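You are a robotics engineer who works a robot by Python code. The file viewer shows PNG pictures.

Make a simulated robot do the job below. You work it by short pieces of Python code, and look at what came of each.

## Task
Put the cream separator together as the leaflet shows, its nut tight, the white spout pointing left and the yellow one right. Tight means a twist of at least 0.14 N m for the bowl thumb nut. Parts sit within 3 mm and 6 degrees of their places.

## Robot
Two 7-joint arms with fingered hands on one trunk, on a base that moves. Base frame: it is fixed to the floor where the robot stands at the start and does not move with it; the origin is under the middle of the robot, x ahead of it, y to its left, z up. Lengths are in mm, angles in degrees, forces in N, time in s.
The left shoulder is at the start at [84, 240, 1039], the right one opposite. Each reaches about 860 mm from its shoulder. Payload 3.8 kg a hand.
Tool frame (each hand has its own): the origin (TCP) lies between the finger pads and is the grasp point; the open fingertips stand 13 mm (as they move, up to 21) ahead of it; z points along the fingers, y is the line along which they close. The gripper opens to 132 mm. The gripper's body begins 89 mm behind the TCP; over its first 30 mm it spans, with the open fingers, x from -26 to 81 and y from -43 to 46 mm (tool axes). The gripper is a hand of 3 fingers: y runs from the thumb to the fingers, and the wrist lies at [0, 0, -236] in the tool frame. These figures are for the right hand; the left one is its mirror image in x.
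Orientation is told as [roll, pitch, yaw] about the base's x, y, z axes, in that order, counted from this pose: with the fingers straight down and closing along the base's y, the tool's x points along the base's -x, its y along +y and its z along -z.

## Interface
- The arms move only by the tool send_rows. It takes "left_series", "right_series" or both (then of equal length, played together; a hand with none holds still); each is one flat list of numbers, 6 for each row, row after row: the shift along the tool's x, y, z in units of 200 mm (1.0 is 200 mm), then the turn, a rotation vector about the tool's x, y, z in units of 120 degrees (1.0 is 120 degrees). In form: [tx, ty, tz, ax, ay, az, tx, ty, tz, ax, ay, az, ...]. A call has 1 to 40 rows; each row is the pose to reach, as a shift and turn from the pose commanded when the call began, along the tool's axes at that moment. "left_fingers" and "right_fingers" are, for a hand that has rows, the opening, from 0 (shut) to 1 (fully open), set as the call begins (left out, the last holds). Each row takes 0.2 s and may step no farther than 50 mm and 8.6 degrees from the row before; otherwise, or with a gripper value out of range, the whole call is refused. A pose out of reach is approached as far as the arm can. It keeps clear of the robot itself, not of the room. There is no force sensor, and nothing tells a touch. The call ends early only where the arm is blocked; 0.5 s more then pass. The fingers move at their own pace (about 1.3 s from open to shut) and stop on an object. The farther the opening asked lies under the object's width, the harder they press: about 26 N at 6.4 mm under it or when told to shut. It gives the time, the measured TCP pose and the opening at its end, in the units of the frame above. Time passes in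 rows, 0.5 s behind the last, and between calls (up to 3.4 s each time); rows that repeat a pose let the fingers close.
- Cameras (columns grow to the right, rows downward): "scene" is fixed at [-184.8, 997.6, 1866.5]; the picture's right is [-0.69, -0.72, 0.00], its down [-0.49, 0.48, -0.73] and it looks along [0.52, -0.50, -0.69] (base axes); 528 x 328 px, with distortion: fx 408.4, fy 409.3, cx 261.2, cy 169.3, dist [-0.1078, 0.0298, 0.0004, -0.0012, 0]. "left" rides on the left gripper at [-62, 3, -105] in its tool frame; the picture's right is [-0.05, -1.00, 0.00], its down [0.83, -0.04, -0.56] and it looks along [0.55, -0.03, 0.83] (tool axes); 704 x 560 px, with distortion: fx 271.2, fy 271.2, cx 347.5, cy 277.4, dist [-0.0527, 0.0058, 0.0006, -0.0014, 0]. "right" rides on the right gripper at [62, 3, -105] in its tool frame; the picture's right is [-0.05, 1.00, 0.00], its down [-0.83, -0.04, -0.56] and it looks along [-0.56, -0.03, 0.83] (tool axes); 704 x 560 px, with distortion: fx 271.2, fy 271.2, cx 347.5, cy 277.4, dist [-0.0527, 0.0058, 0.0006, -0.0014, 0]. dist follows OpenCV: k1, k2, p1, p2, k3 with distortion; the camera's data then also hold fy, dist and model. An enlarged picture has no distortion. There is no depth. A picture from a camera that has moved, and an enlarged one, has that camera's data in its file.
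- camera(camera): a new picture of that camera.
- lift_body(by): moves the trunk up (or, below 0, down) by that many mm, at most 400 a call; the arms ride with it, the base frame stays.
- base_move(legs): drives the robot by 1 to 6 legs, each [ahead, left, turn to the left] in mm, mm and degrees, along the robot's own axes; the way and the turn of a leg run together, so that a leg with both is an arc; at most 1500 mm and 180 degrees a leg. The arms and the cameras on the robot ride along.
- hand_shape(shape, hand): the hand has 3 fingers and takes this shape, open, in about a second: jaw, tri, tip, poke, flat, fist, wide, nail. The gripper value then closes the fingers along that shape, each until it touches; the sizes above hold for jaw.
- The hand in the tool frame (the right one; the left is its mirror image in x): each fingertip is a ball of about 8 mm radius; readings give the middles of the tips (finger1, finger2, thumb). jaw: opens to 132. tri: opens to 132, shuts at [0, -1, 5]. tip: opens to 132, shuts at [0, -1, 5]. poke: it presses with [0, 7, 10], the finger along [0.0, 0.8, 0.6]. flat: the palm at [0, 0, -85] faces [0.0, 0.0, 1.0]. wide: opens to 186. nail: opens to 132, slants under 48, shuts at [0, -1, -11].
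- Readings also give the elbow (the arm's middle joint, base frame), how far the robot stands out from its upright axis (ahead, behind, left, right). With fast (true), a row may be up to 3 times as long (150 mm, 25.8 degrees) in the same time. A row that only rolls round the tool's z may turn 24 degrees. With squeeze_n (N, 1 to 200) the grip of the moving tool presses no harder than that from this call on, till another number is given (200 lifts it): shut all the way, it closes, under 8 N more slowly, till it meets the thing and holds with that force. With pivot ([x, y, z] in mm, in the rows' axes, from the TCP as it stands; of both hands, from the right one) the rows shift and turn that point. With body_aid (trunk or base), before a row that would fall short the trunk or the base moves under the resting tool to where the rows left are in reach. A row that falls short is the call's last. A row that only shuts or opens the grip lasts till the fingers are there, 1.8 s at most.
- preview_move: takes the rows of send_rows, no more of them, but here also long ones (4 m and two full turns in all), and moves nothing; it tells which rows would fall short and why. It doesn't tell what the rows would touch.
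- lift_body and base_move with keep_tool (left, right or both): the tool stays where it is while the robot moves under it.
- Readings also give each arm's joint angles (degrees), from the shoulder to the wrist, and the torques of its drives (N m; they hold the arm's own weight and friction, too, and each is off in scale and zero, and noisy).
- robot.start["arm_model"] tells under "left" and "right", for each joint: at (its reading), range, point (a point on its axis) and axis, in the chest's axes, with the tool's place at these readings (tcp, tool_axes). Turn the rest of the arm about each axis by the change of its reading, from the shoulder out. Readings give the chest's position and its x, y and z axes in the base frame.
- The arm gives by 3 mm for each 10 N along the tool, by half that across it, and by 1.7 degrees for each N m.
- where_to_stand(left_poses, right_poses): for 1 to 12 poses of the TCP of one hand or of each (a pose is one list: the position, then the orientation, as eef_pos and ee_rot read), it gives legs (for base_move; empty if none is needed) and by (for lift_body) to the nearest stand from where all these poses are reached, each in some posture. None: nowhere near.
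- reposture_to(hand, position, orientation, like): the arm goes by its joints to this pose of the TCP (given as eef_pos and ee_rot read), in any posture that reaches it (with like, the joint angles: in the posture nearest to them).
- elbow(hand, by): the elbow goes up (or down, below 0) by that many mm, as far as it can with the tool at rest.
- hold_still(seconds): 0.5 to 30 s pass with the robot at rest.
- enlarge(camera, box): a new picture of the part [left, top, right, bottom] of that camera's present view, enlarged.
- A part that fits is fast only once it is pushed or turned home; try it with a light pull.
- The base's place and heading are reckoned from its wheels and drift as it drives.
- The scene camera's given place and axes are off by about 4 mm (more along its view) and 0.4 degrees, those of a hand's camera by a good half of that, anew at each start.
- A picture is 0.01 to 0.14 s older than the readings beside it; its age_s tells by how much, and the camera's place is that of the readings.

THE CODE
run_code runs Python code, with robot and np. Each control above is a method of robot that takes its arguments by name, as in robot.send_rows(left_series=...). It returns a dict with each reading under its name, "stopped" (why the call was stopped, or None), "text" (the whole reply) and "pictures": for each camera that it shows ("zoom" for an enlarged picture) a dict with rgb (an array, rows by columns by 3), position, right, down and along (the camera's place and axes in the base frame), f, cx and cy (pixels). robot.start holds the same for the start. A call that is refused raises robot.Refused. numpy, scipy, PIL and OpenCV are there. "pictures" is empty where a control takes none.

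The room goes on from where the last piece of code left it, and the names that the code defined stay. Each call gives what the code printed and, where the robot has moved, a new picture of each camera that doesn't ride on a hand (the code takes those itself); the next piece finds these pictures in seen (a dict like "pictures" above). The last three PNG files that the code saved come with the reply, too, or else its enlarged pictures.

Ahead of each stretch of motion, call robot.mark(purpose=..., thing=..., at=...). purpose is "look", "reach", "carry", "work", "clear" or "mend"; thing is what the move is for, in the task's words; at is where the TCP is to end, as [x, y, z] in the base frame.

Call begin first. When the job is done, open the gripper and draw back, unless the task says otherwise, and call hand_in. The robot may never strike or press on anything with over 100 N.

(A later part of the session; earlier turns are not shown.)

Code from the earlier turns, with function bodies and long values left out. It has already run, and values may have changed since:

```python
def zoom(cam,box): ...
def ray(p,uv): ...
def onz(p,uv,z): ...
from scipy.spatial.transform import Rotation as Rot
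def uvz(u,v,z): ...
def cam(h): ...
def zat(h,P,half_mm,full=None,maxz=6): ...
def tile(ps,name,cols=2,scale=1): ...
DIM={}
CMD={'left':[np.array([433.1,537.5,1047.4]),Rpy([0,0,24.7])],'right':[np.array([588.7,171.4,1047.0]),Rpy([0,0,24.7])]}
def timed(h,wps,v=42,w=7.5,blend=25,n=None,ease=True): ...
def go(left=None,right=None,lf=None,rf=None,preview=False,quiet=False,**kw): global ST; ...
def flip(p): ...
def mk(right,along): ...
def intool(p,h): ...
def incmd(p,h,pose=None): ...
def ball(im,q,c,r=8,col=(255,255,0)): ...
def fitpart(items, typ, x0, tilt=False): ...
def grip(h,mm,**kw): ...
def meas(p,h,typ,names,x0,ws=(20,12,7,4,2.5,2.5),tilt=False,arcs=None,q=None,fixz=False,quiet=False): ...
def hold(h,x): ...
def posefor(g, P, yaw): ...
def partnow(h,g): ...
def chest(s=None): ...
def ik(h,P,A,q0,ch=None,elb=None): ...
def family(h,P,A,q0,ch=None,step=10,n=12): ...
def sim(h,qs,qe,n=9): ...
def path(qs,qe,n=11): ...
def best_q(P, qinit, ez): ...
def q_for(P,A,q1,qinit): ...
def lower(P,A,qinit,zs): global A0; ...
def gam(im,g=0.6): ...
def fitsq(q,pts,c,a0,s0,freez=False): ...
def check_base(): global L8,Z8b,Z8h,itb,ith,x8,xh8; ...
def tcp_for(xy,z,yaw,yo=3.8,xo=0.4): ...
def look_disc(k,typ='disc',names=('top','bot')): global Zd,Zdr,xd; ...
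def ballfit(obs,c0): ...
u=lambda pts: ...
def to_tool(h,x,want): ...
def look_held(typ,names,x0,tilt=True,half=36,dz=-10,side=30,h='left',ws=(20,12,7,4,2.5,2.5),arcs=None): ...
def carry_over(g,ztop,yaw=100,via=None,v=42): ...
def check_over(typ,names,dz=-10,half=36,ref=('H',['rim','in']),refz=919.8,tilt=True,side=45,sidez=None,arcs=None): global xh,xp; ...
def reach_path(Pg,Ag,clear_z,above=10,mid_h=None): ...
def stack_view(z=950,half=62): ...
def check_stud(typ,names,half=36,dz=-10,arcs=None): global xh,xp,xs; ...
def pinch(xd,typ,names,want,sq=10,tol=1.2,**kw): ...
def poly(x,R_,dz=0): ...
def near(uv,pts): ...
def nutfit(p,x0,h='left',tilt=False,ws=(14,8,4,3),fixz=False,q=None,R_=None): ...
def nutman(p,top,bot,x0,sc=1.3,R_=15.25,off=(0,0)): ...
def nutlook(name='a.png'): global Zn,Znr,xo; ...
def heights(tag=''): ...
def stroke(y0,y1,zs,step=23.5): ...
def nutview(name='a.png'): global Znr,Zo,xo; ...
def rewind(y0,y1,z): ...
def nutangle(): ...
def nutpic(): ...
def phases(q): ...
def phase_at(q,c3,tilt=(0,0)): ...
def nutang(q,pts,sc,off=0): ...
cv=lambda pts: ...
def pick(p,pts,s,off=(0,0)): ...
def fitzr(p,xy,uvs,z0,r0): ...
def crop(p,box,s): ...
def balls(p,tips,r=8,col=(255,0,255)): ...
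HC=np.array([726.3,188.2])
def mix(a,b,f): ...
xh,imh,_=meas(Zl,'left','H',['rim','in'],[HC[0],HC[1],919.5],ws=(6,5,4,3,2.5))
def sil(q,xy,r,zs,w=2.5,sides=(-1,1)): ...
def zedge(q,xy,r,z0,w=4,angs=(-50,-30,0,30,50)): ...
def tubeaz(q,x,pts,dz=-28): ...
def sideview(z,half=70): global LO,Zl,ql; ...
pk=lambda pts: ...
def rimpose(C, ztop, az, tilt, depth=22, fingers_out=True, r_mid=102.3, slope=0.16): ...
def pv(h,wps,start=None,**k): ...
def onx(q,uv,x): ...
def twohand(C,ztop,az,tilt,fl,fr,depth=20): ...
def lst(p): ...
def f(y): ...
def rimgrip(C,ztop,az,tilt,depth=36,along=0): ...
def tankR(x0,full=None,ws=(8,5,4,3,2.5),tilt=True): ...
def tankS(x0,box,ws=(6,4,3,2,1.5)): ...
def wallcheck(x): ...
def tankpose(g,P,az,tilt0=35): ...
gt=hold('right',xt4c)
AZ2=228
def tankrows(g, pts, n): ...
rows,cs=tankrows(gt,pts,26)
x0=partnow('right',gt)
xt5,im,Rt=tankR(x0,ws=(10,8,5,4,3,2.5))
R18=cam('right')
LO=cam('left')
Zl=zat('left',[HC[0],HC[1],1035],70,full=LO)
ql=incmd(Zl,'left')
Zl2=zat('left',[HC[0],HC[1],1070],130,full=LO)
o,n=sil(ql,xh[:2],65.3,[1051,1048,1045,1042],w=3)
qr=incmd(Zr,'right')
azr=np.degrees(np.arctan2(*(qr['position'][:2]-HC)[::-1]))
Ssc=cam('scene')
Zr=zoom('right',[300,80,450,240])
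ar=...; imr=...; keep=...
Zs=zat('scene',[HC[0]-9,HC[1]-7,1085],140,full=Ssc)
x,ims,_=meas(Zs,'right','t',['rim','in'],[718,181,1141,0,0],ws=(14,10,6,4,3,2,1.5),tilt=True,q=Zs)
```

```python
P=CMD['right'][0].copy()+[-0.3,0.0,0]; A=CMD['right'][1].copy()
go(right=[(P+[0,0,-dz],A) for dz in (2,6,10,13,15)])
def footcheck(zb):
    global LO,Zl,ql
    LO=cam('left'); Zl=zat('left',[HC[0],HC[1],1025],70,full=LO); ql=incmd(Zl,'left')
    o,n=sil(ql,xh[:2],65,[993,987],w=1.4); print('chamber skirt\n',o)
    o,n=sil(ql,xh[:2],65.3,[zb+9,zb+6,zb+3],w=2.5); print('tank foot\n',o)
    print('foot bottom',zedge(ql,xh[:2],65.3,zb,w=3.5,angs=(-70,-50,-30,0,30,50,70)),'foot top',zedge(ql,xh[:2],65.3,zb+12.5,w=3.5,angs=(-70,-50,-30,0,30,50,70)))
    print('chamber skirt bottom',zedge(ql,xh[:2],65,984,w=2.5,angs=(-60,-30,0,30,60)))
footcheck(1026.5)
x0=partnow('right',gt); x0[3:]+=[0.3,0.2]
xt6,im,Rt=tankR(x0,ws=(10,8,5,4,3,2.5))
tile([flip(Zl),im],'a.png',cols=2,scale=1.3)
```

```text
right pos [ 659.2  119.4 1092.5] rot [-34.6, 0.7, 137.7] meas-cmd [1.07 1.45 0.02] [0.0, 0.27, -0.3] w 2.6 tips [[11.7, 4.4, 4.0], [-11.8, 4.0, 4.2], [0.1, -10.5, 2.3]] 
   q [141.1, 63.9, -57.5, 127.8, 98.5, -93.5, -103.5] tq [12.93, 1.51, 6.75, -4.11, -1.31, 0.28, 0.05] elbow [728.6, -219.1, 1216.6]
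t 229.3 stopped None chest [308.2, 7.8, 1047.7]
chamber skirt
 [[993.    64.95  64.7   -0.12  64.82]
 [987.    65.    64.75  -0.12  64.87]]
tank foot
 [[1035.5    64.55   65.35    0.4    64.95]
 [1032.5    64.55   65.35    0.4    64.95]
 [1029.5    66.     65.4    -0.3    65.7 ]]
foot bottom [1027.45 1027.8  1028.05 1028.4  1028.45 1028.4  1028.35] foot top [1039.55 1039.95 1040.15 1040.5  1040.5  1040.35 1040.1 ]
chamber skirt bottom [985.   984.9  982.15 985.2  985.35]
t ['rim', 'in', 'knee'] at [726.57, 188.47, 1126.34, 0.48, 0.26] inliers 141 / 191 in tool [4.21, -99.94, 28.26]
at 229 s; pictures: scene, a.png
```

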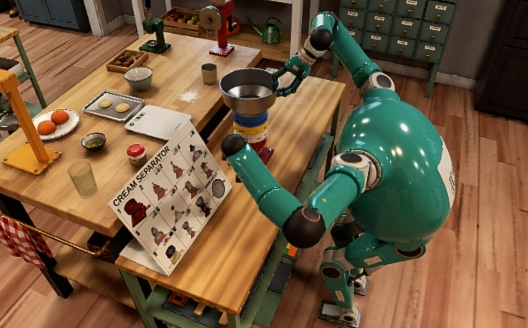

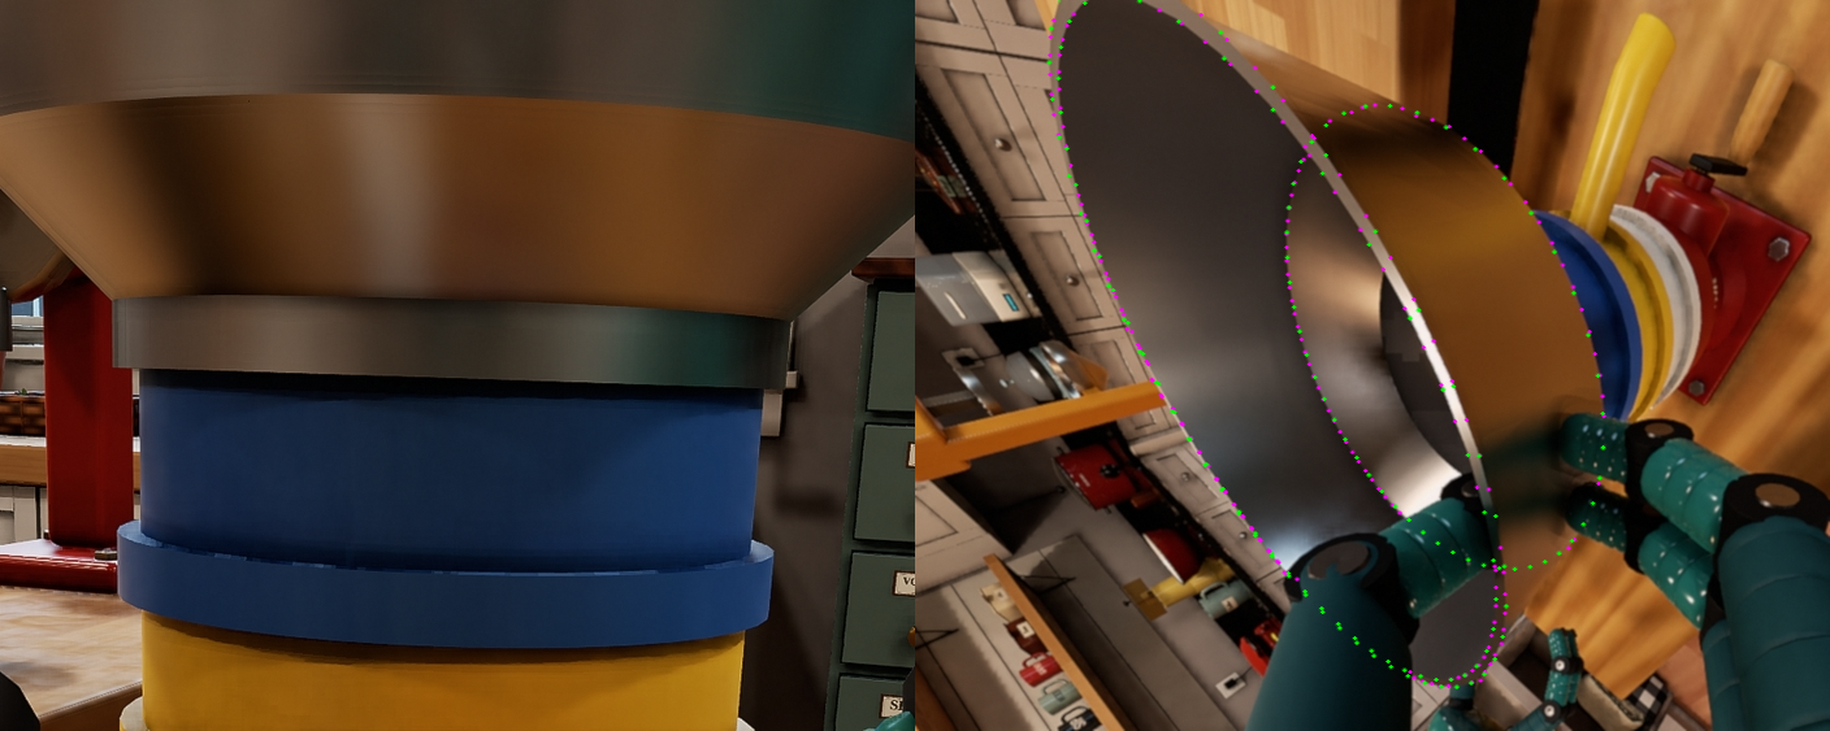

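```python
P=CMD['right'][0].copy()+[-0.3,-0.3,0]; A=CMD['right'][1].copy()
e=np.array([np.cos(np.radians(AZ2)),np.sin(np.radians(AZ2)),0]); t=np.cross([0,0,1.],e)
def roll(P,A,deg,dz):
    M=P+A@np.array([0,0.3,4.5]); A2=Rot.from_rotvec(t*np.radians(deg)).as_matrix()@A
    return M+[0,0,dz]-A2@np.array([0,0.3,4.5]),A2
go(right=[roll(P,A,0,-3),roll(P,A,0,-6),roll(P,A,-0.6,-8),roll(P,A,-1.6,-9),roll(P,A,-2.2,-9.5)])
footcheck(1021)
x0=xt6+[0,0,-7.2,-0.3,-0.3]
xt7,im,Rt=tankR(x0,ws=(10,8,5,4,3,2.5)); wallcheck(xt7)
tile([flip(Zl),im],'a.png',cols=2,scale=1.3)
```

```text
right pos [ 657.9  119.5 1084.2] rot [-33.1, 0.9, 137.9] meas-cmd [-0.03  1.74  1.14] [0.39, -0.34, -0.13] w 2.6 tips [[12.2, 3.3, 2.9], [-11.8, 4.0, 4.2], [0.1, -10.5, 2.3]] 
   q [140.4, 63.4, -57.8, 127.7, 99.0, -93.7, -103.7] tq [9.37, 2.17, 4.41, -2.77, -0.33, -0.26, 0.03] elbow [733.5, -213.0, 1212.8]
t 230.6 stopped None chest [307.9, 7.7, 1047.7]
chamber skirt
 [[993.    64.3   65.3    0.5   64.8 ]
 [987.    64.35  65.25   0.45  64.8 ]]
tank foot
 [[1030.     65.95   66.      0.02   65.97]
 [1027.     64.     66.      1.     65.  ]
 [1024.     63.95   66.05    1.05   65.  ]]
foot bottom [1023.35 1023.3  1023.   1022.55 1022.   1021.7  1021.65] foot top [1035.65 1035.5  1035.2  1034.7  1034.   1033.65 1031.45]
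chamber skirt bottom [984.65 984.75 982.   985.15 985.55]
t ['rim', 'in', 'knee'] at [725.06, 188.92, 1118.19, 0.52, -0.34] inliers 136 / 186 in tool [2.89, -101.31, 23.1]
tips: off the wall mid-plane, below rim [(np.float64(3.1), np.float64(-38.1)), (np.float64(3.7), np.float64(-40.0)), (np.float64(-9.8), np.float64(-30.5)), (np.float64(-0.8), np.float64(-38.1))]
at 231 s; pictures: scene, a.png
```

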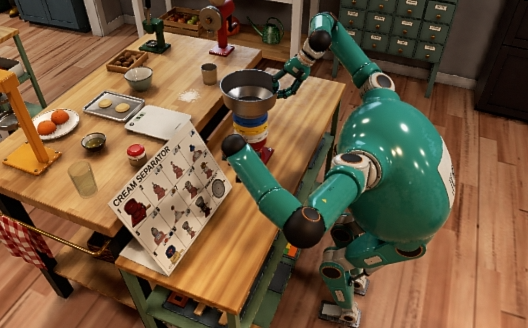

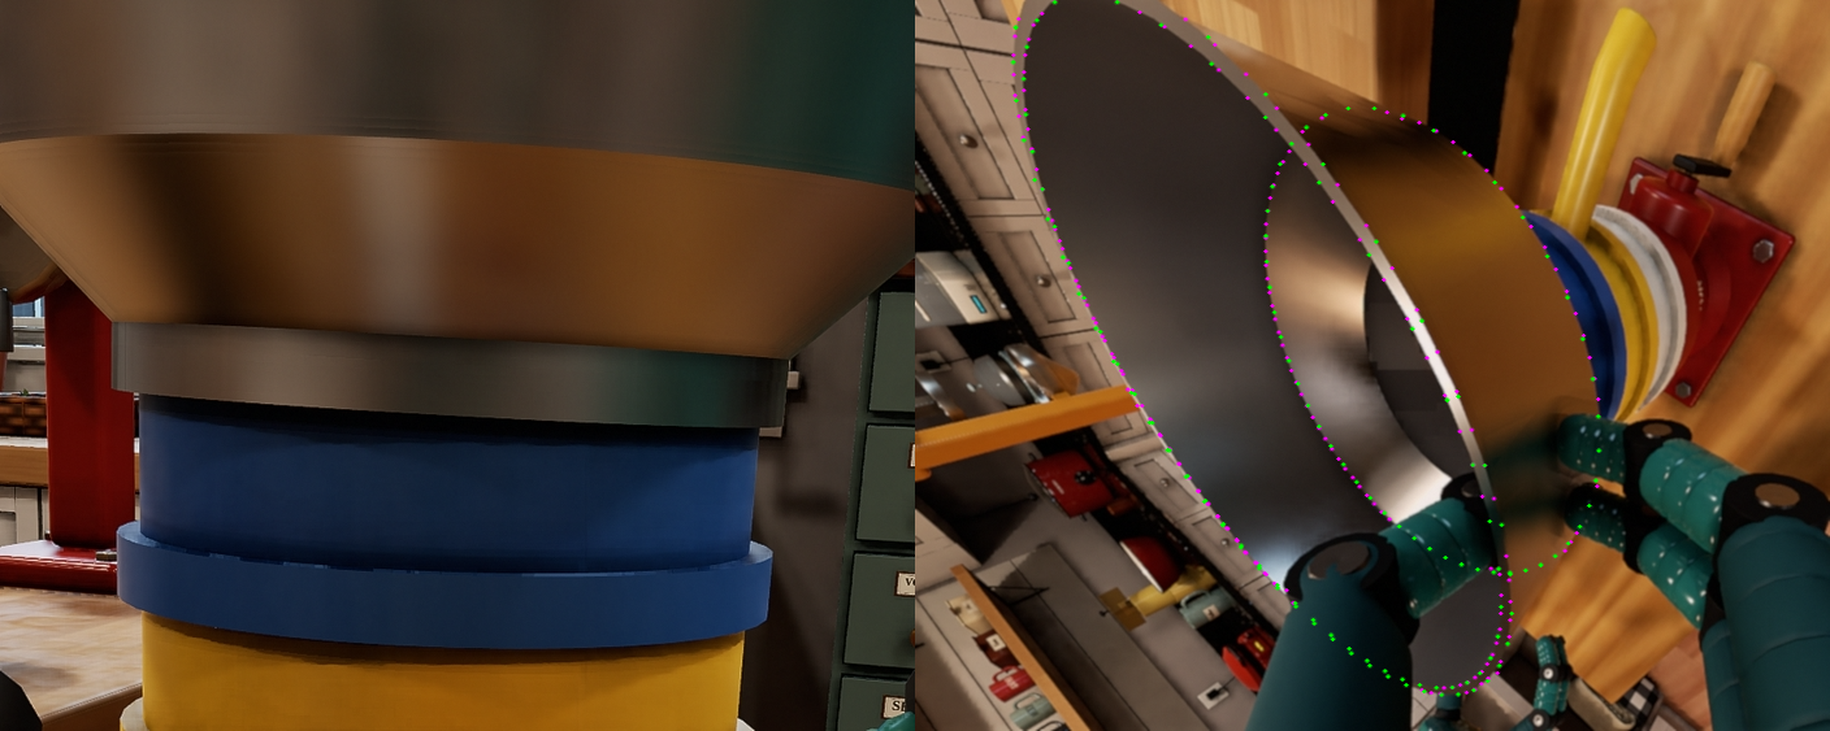

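```python
P=CMD['right'][0].copy(); A=CMD['right'][1].copy()
go(right=[roll(P,A,-1.2,0.3)])
robot.mark(purpose='clear',thing='tank',at=[float(v) for v in P+e*70+[0,0,90]])
grip('right',44)
footcheck(1021)
xt8,im,Rt=tankR(xt7,ws=(10,8,5,4,3,2.5)); wallcheck(xt8)
tile([flip(Zl),im],'a.png',cols=2,scale=1.3)
```

```text
right pos [ 658.4  119.9 1084.6] rot [-32.0, 0.8, 137.9] meas-cmd [0.41 2.08 1.19] [0.53, -0.34, -0.15] w 2.7 tips [[12.2, 3.3, 2.9], [-11.8, 4.0, 4.2], [0.1, -10.5, 2.3]] 
   q [140.4, 63.0, -57.9, 126.4, 100.0, -94.2, -104.5] tq [10.32, 0.85, 4.07, -2.96, -0.21, -0.17, 0.02] elbow [733.0, -213.7, 1209.1]
t 231.1 stopped None chest [308.0, 7.8, 1047.7]
right pos [ 658.1  118.6 1084.1] rot [-31.4, 0.8, 137.9] meas-cmd [0.11 0.78 0.69] [0.08, 0.06, -0.16] w 42.9 tips [[12.0, 29.2, 5.0], [-12.5, 30.0, 4.4], [0.0, -30.7, 4.5]] 
   q [140.2, 62.8, -58.0, 126.2, 100.1, -94.2, -104.6] tq [11.15, 1.52, 4.48, -3.04, -0.42, 0.09, 0.05] elbow [733.9, -214.4, 1211.3]
t 232.6 stopped None chest [308.0, 7.6, 1047.7]
chamber skirt
 [[993.    64.2   65.3    0.55  64.75]
 [987.    64.25  65.35   0.55  64.8 ]]
tank foot
 [[1030.     65.95   66.      0.02   65.97]
 [1027.     64.05   66.      0.97   65.02]
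 [1024.     64.05   66.      0.97   65.02]]
foot bottom [1020.55 1020.7  1020.7  1020.95 1021.15 1021.45 1021.65] foot top [1032.75 1032.75 1032.85 1033.1  1033.3  1033.4  1031.5 ]
chamber skirt bottom [984.55 984.65 982.   985.1  985.55]
t ['rim', 'in', 'knee'] at [725.94, 189.55, 1118.98, 0.81, -0.18] inliers 105 / 171 in tool [3.16, -102.83, 21.1]
tips: off the wall mid-plane, below rim [(np.float64(27.5), np.float64(-53.2)), (np.float64(28.9), np.float64(-53.7)), (np.float64(-28.5), np.float64(-22.6)), (np.float64(0.4), np.float64(-38.4))]
at 233 s; pictures: scene, a.png
```

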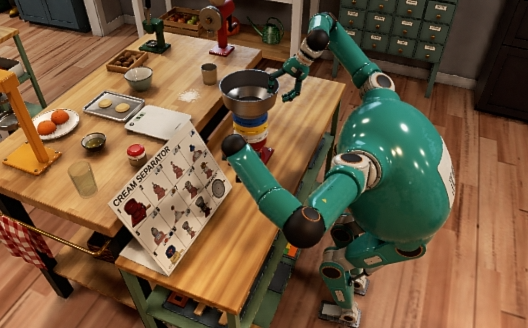

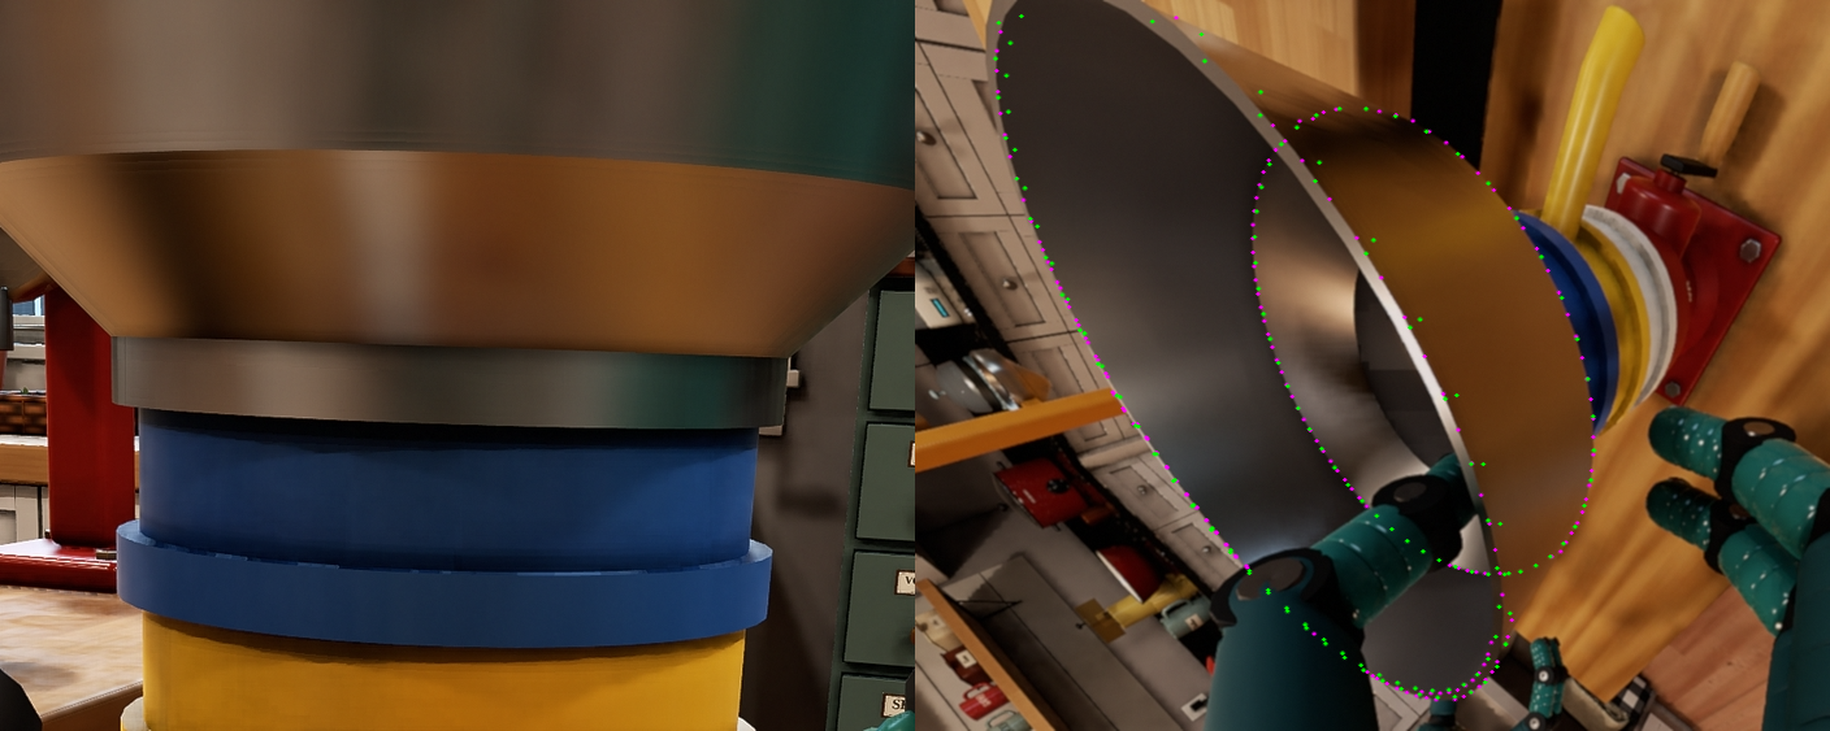

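```python
P=CMD['right'][0].copy(); A=CMD['right'][1].copy()
up=np.array([0,0,1.])+0.14*e
endP=uvz(600,-330,1110); endA=Rot.from_euler('z',-8,degrees=True).as_matrix()@A
rows=timed('right',[(P+up*56,A),(P+up*58+e*25+uvz(0,-60,0),A),(endP,endA)],v=30,blend=12)
for p,a in rows: print(np.round(p).tolist(),'d',round(np.linalg.norm(p[:2]-HC)), 'thumb',np.round([np.linalg.norm((p+a@np.array([0,-30.7,4.5]))[:2]-HC),(p+a@np.array([0,-30.7,4.5]))[2]-1121.6]).tolist())
r=go(right=rows,preview=True)
```

```text
[657.0, 117.0, 1094.0] d 100 thumb [71.0, -15.0]
[655.0, 114.0, 1117.0] d 103 thumb [74.0, 7.0]
[654.0, 103.0, 1139.0] d 112 thumb [83.0, 30.0]
[656.0, 75.0, 1140.0] d 133 thumb [105.0, 31.0]
[659.0, 47.0, 1141.0] d 156 thumb [129.0, 32.0]
[664.0, 20.0, 1136.0] d 179 thumb [153.0, 26.0]
[670.0, -5.0, 1127.0] d 202 thumb [177.0, 18.0]
[676.0, -31.0, 1119.0] d 225 thumb [202.0, 9.0]
[680.0, -49.0, 1113.0] d 241 thumb [220.0, 3.0]
[682.0, -57.0, 1110.0] d 250 thumb [228.0, 1.0]
10 rows: every row is in reach
right fingertips at the last pose, as now bent (base frame): [[673.0, -80.0, 1091.0], [657.0, -62.0, 1090.0], [704.0, -38.0, 1123.0]]
at 233 s; pictures: scene
```

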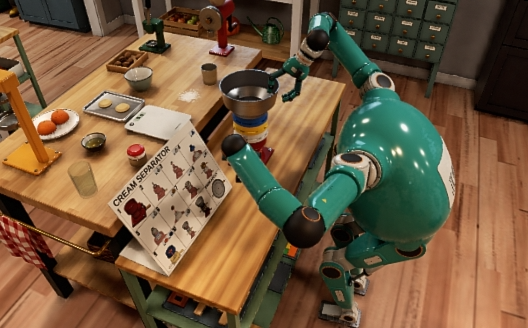

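```python
robot.mark(purpose='clear',thing='tank',at=[float(v) for v in endP])
go(right=rows)
footcheck(1021)
R19=cam('right'); Zr=zat('right',[HC[0],HC[1],980],170,full=R19)
Zl2=zat('left',[HC[0],HC[1],950],170,full=LO)
Ssc=cam('scene'); Zs=zat('scene',[HC[0]-9,HC[1]-7,985],215,full=Ssc)
tile([R19,flip(Zl2),Zr,Zs],'a.png',cols=2,scale=1.3)
```

```text
right pos [ 681.7  -58.3 1110.2] rot [-31.4, 0.8, 130.3] meas-cmd [-0.65 -0.87  0.2 ] [0.09, 0.05, 0.24] w 43.1 tips [[11.3, 29.4, 4.8], [-12.5, 30.0, 4.4], [0.0, -30.7, 4.5]] 
   q [136.5, 97.0, -44.7, 135.1, 117.9, -98.8, -118.1] tq [5.66, -2.04, 2.94, -4.06, -0.47, 0.12, 0.1] elbow [665.2, -389.7, 1181.0]
t 235.0 stopped None chest [309.0, 7.4, 1047.7]
chamber skirt
 [[993.    64.15  65.35   0.6   64.75]
 [987.    64.2   65.35   0.57  64.77]]
tank foot
 [[1030.     65.95   66.      0.02   65.97]
 [1027.     64.05   66.      0.97   65.02]
 [1024.     64.05   66.      0.97   65.02]]
foot bottom [1020.5  1020.6  1020.65 1020.9  1021.1  1021.25 1021.45] foot top [1032.7  1032.7  1032.8  1033.05 1033.2  1033.3  1031.45]
chamber skirt bottom [984.5  984.5  981.95 985.05 985.45]
at 235 s; pictures: scene, a.png
```

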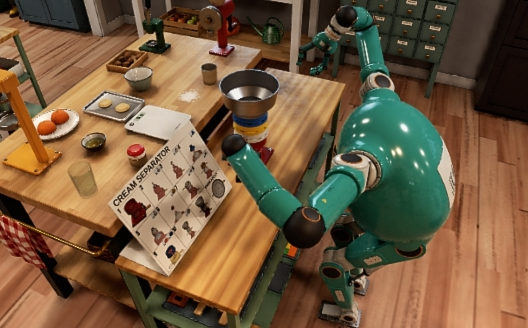

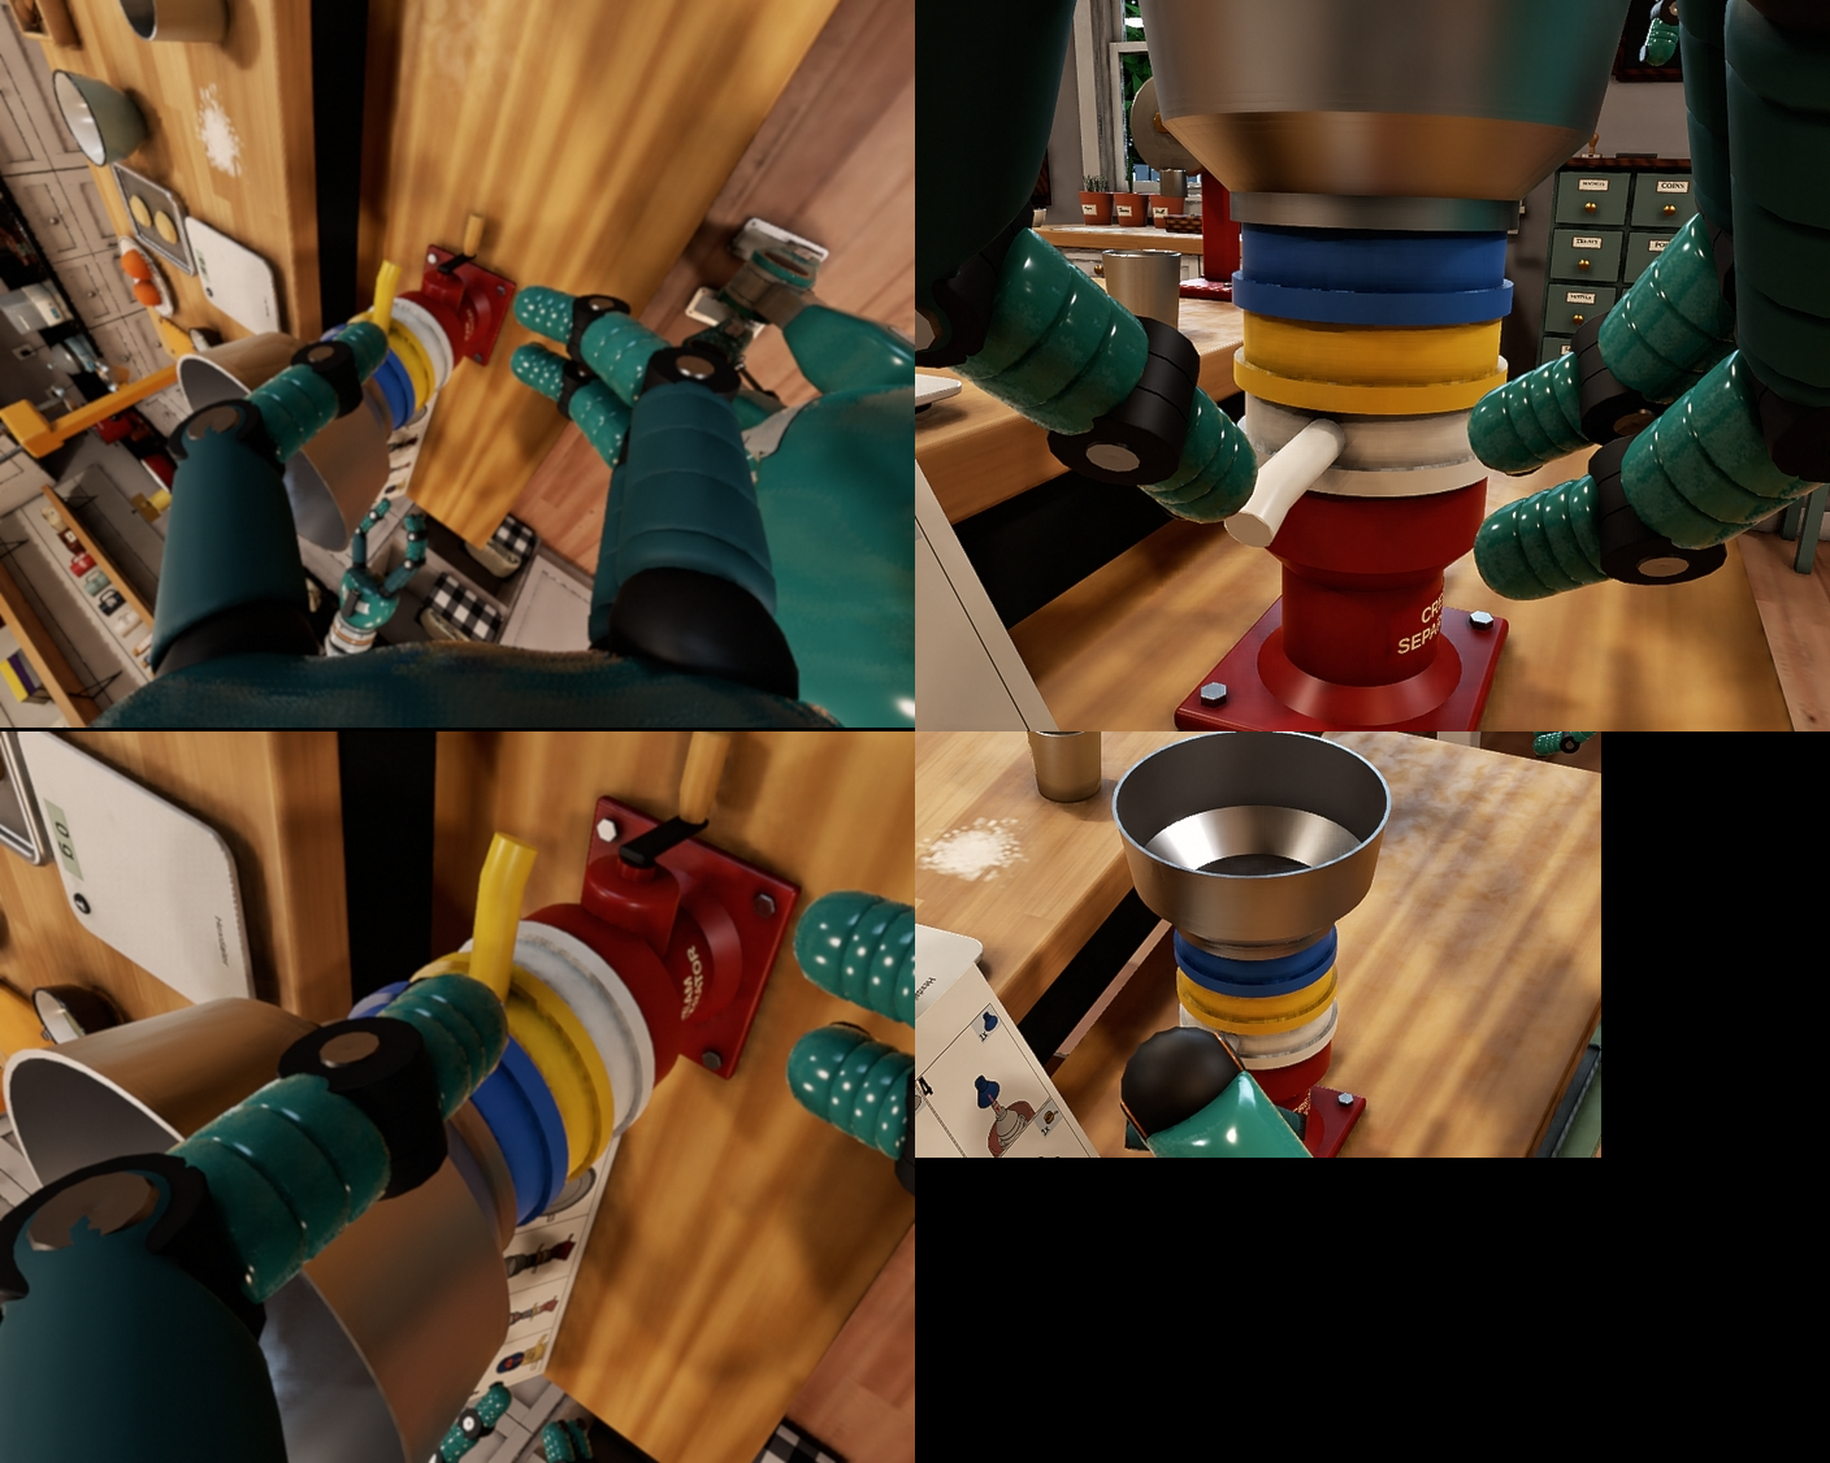

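```python
ql2=incmd(Zl2,'left'); qr2=incmd(Zr,'right')
H_,W_=Zl2['rgb'].shape[:2]
def tipaz(q,uv,z): 
    P=onz(q,[uv],z)[0]; d=P[:2]-HC; return round(np.degrees(np.arctan2(d[1],d[0])),1),round(np.linalg.norm(d),1)
def tip_by_r(q,uv,r):
    d=ray(q,[uv])[0]; s=np.linspace(80,420,3401); P=q['position']+s[:,None]*d; rr=np.linalg.norm(P[:,:2]-HC,axis=1); j=np.argmax(rr<r); dd=P[j,:2]-HC
    return round(np.degrees(np.arctan2(dd[1],dd[0])),1),round(P[j,2],1)
uvw=(W_-1-(1249-915)/1.3,H_-1-529/1.3)
for r_ in (126,131,136): print('white tip',r_,tip_by_r(ql2,uvw,r_),'yellow tip',tip_by_r(qr2,(516/1.3,(840-731)/1.3),r_))
Zl3=zat('left',[HC[0],HC[1],965],85,full=LO); q3=incmd(Zl3,'left')
for nm,r_,zs in (('yellow skirt',65,[957,954]),('chamber skirt',65,[993,988]),('tank foot',65,[1027,1024])):
    o,n=sil(q3,xh[:2],r_,zs,w=1.6); print(nm,o[:,3:].tolist())
tile([robot.start['pictures']['scene'],Ssc],'a.png',cols=2,scale=1.75)
```

```text
white tip 126 (np.float64(112.7), np.float64(920.5)) yellow tip (np.float64(-63.2), np.float64(951.0))
white tip 131 (np.float64(113.8), np.float64(923.0)) yellow tip (np.float64(-66.0), np.float64(959.0))
white tip 136 (np.float64(114.9), np.float64(925.5)) yellow tip (np.float64(-68.4), np.float64(966.7))
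yellow skirt [[-0.17499999999999716, 64.92499999999991], [-0.14999999999999147, 64.94999999999992]]
chamber skirt [[0.5749999999999602, 64.77499999999992], [0.5749999999999744, 64.82499999999992]]
tank foot [[0.9999999999999432, 65.0499999999999], [0.949999999999946, 65.04999999999991]]
at 235 s; pictures: a.png
```

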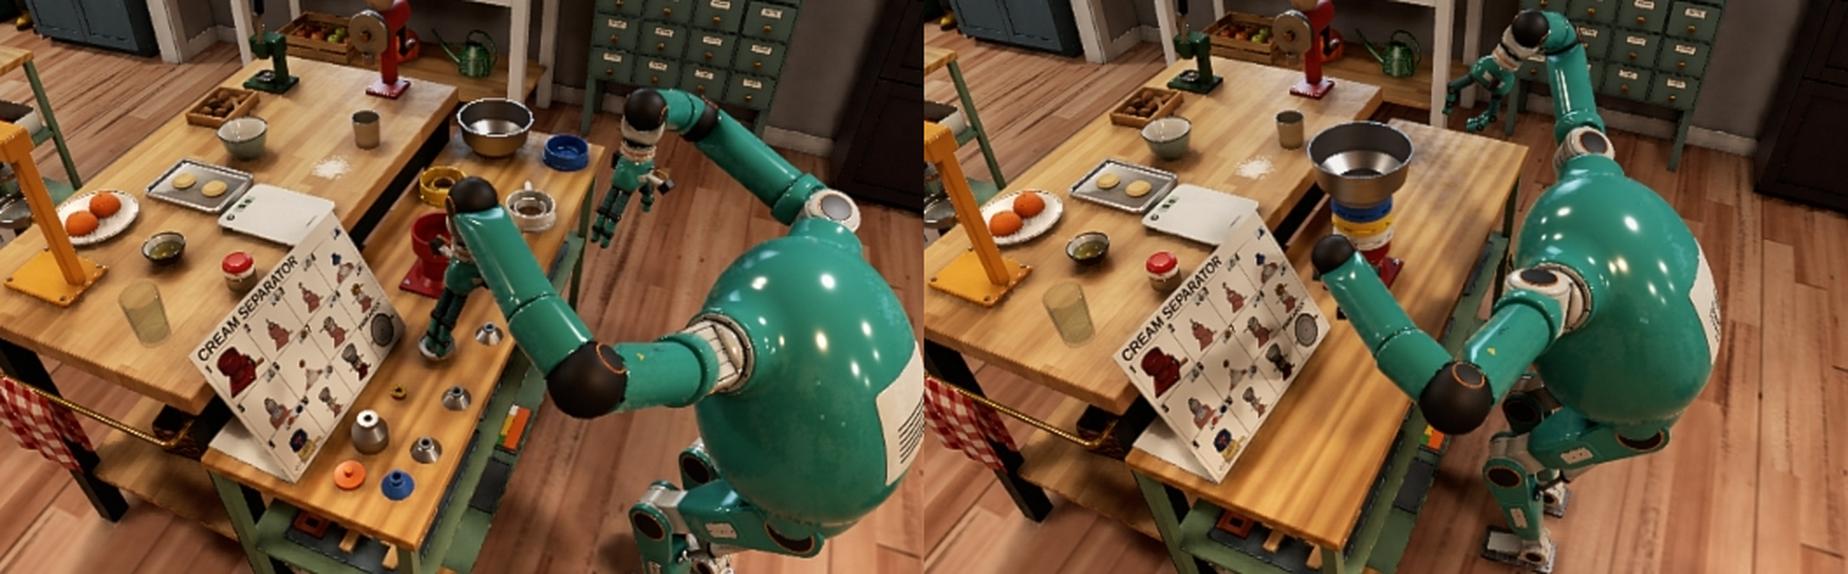

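Request:
hand_in()

```text
Handed in.
```

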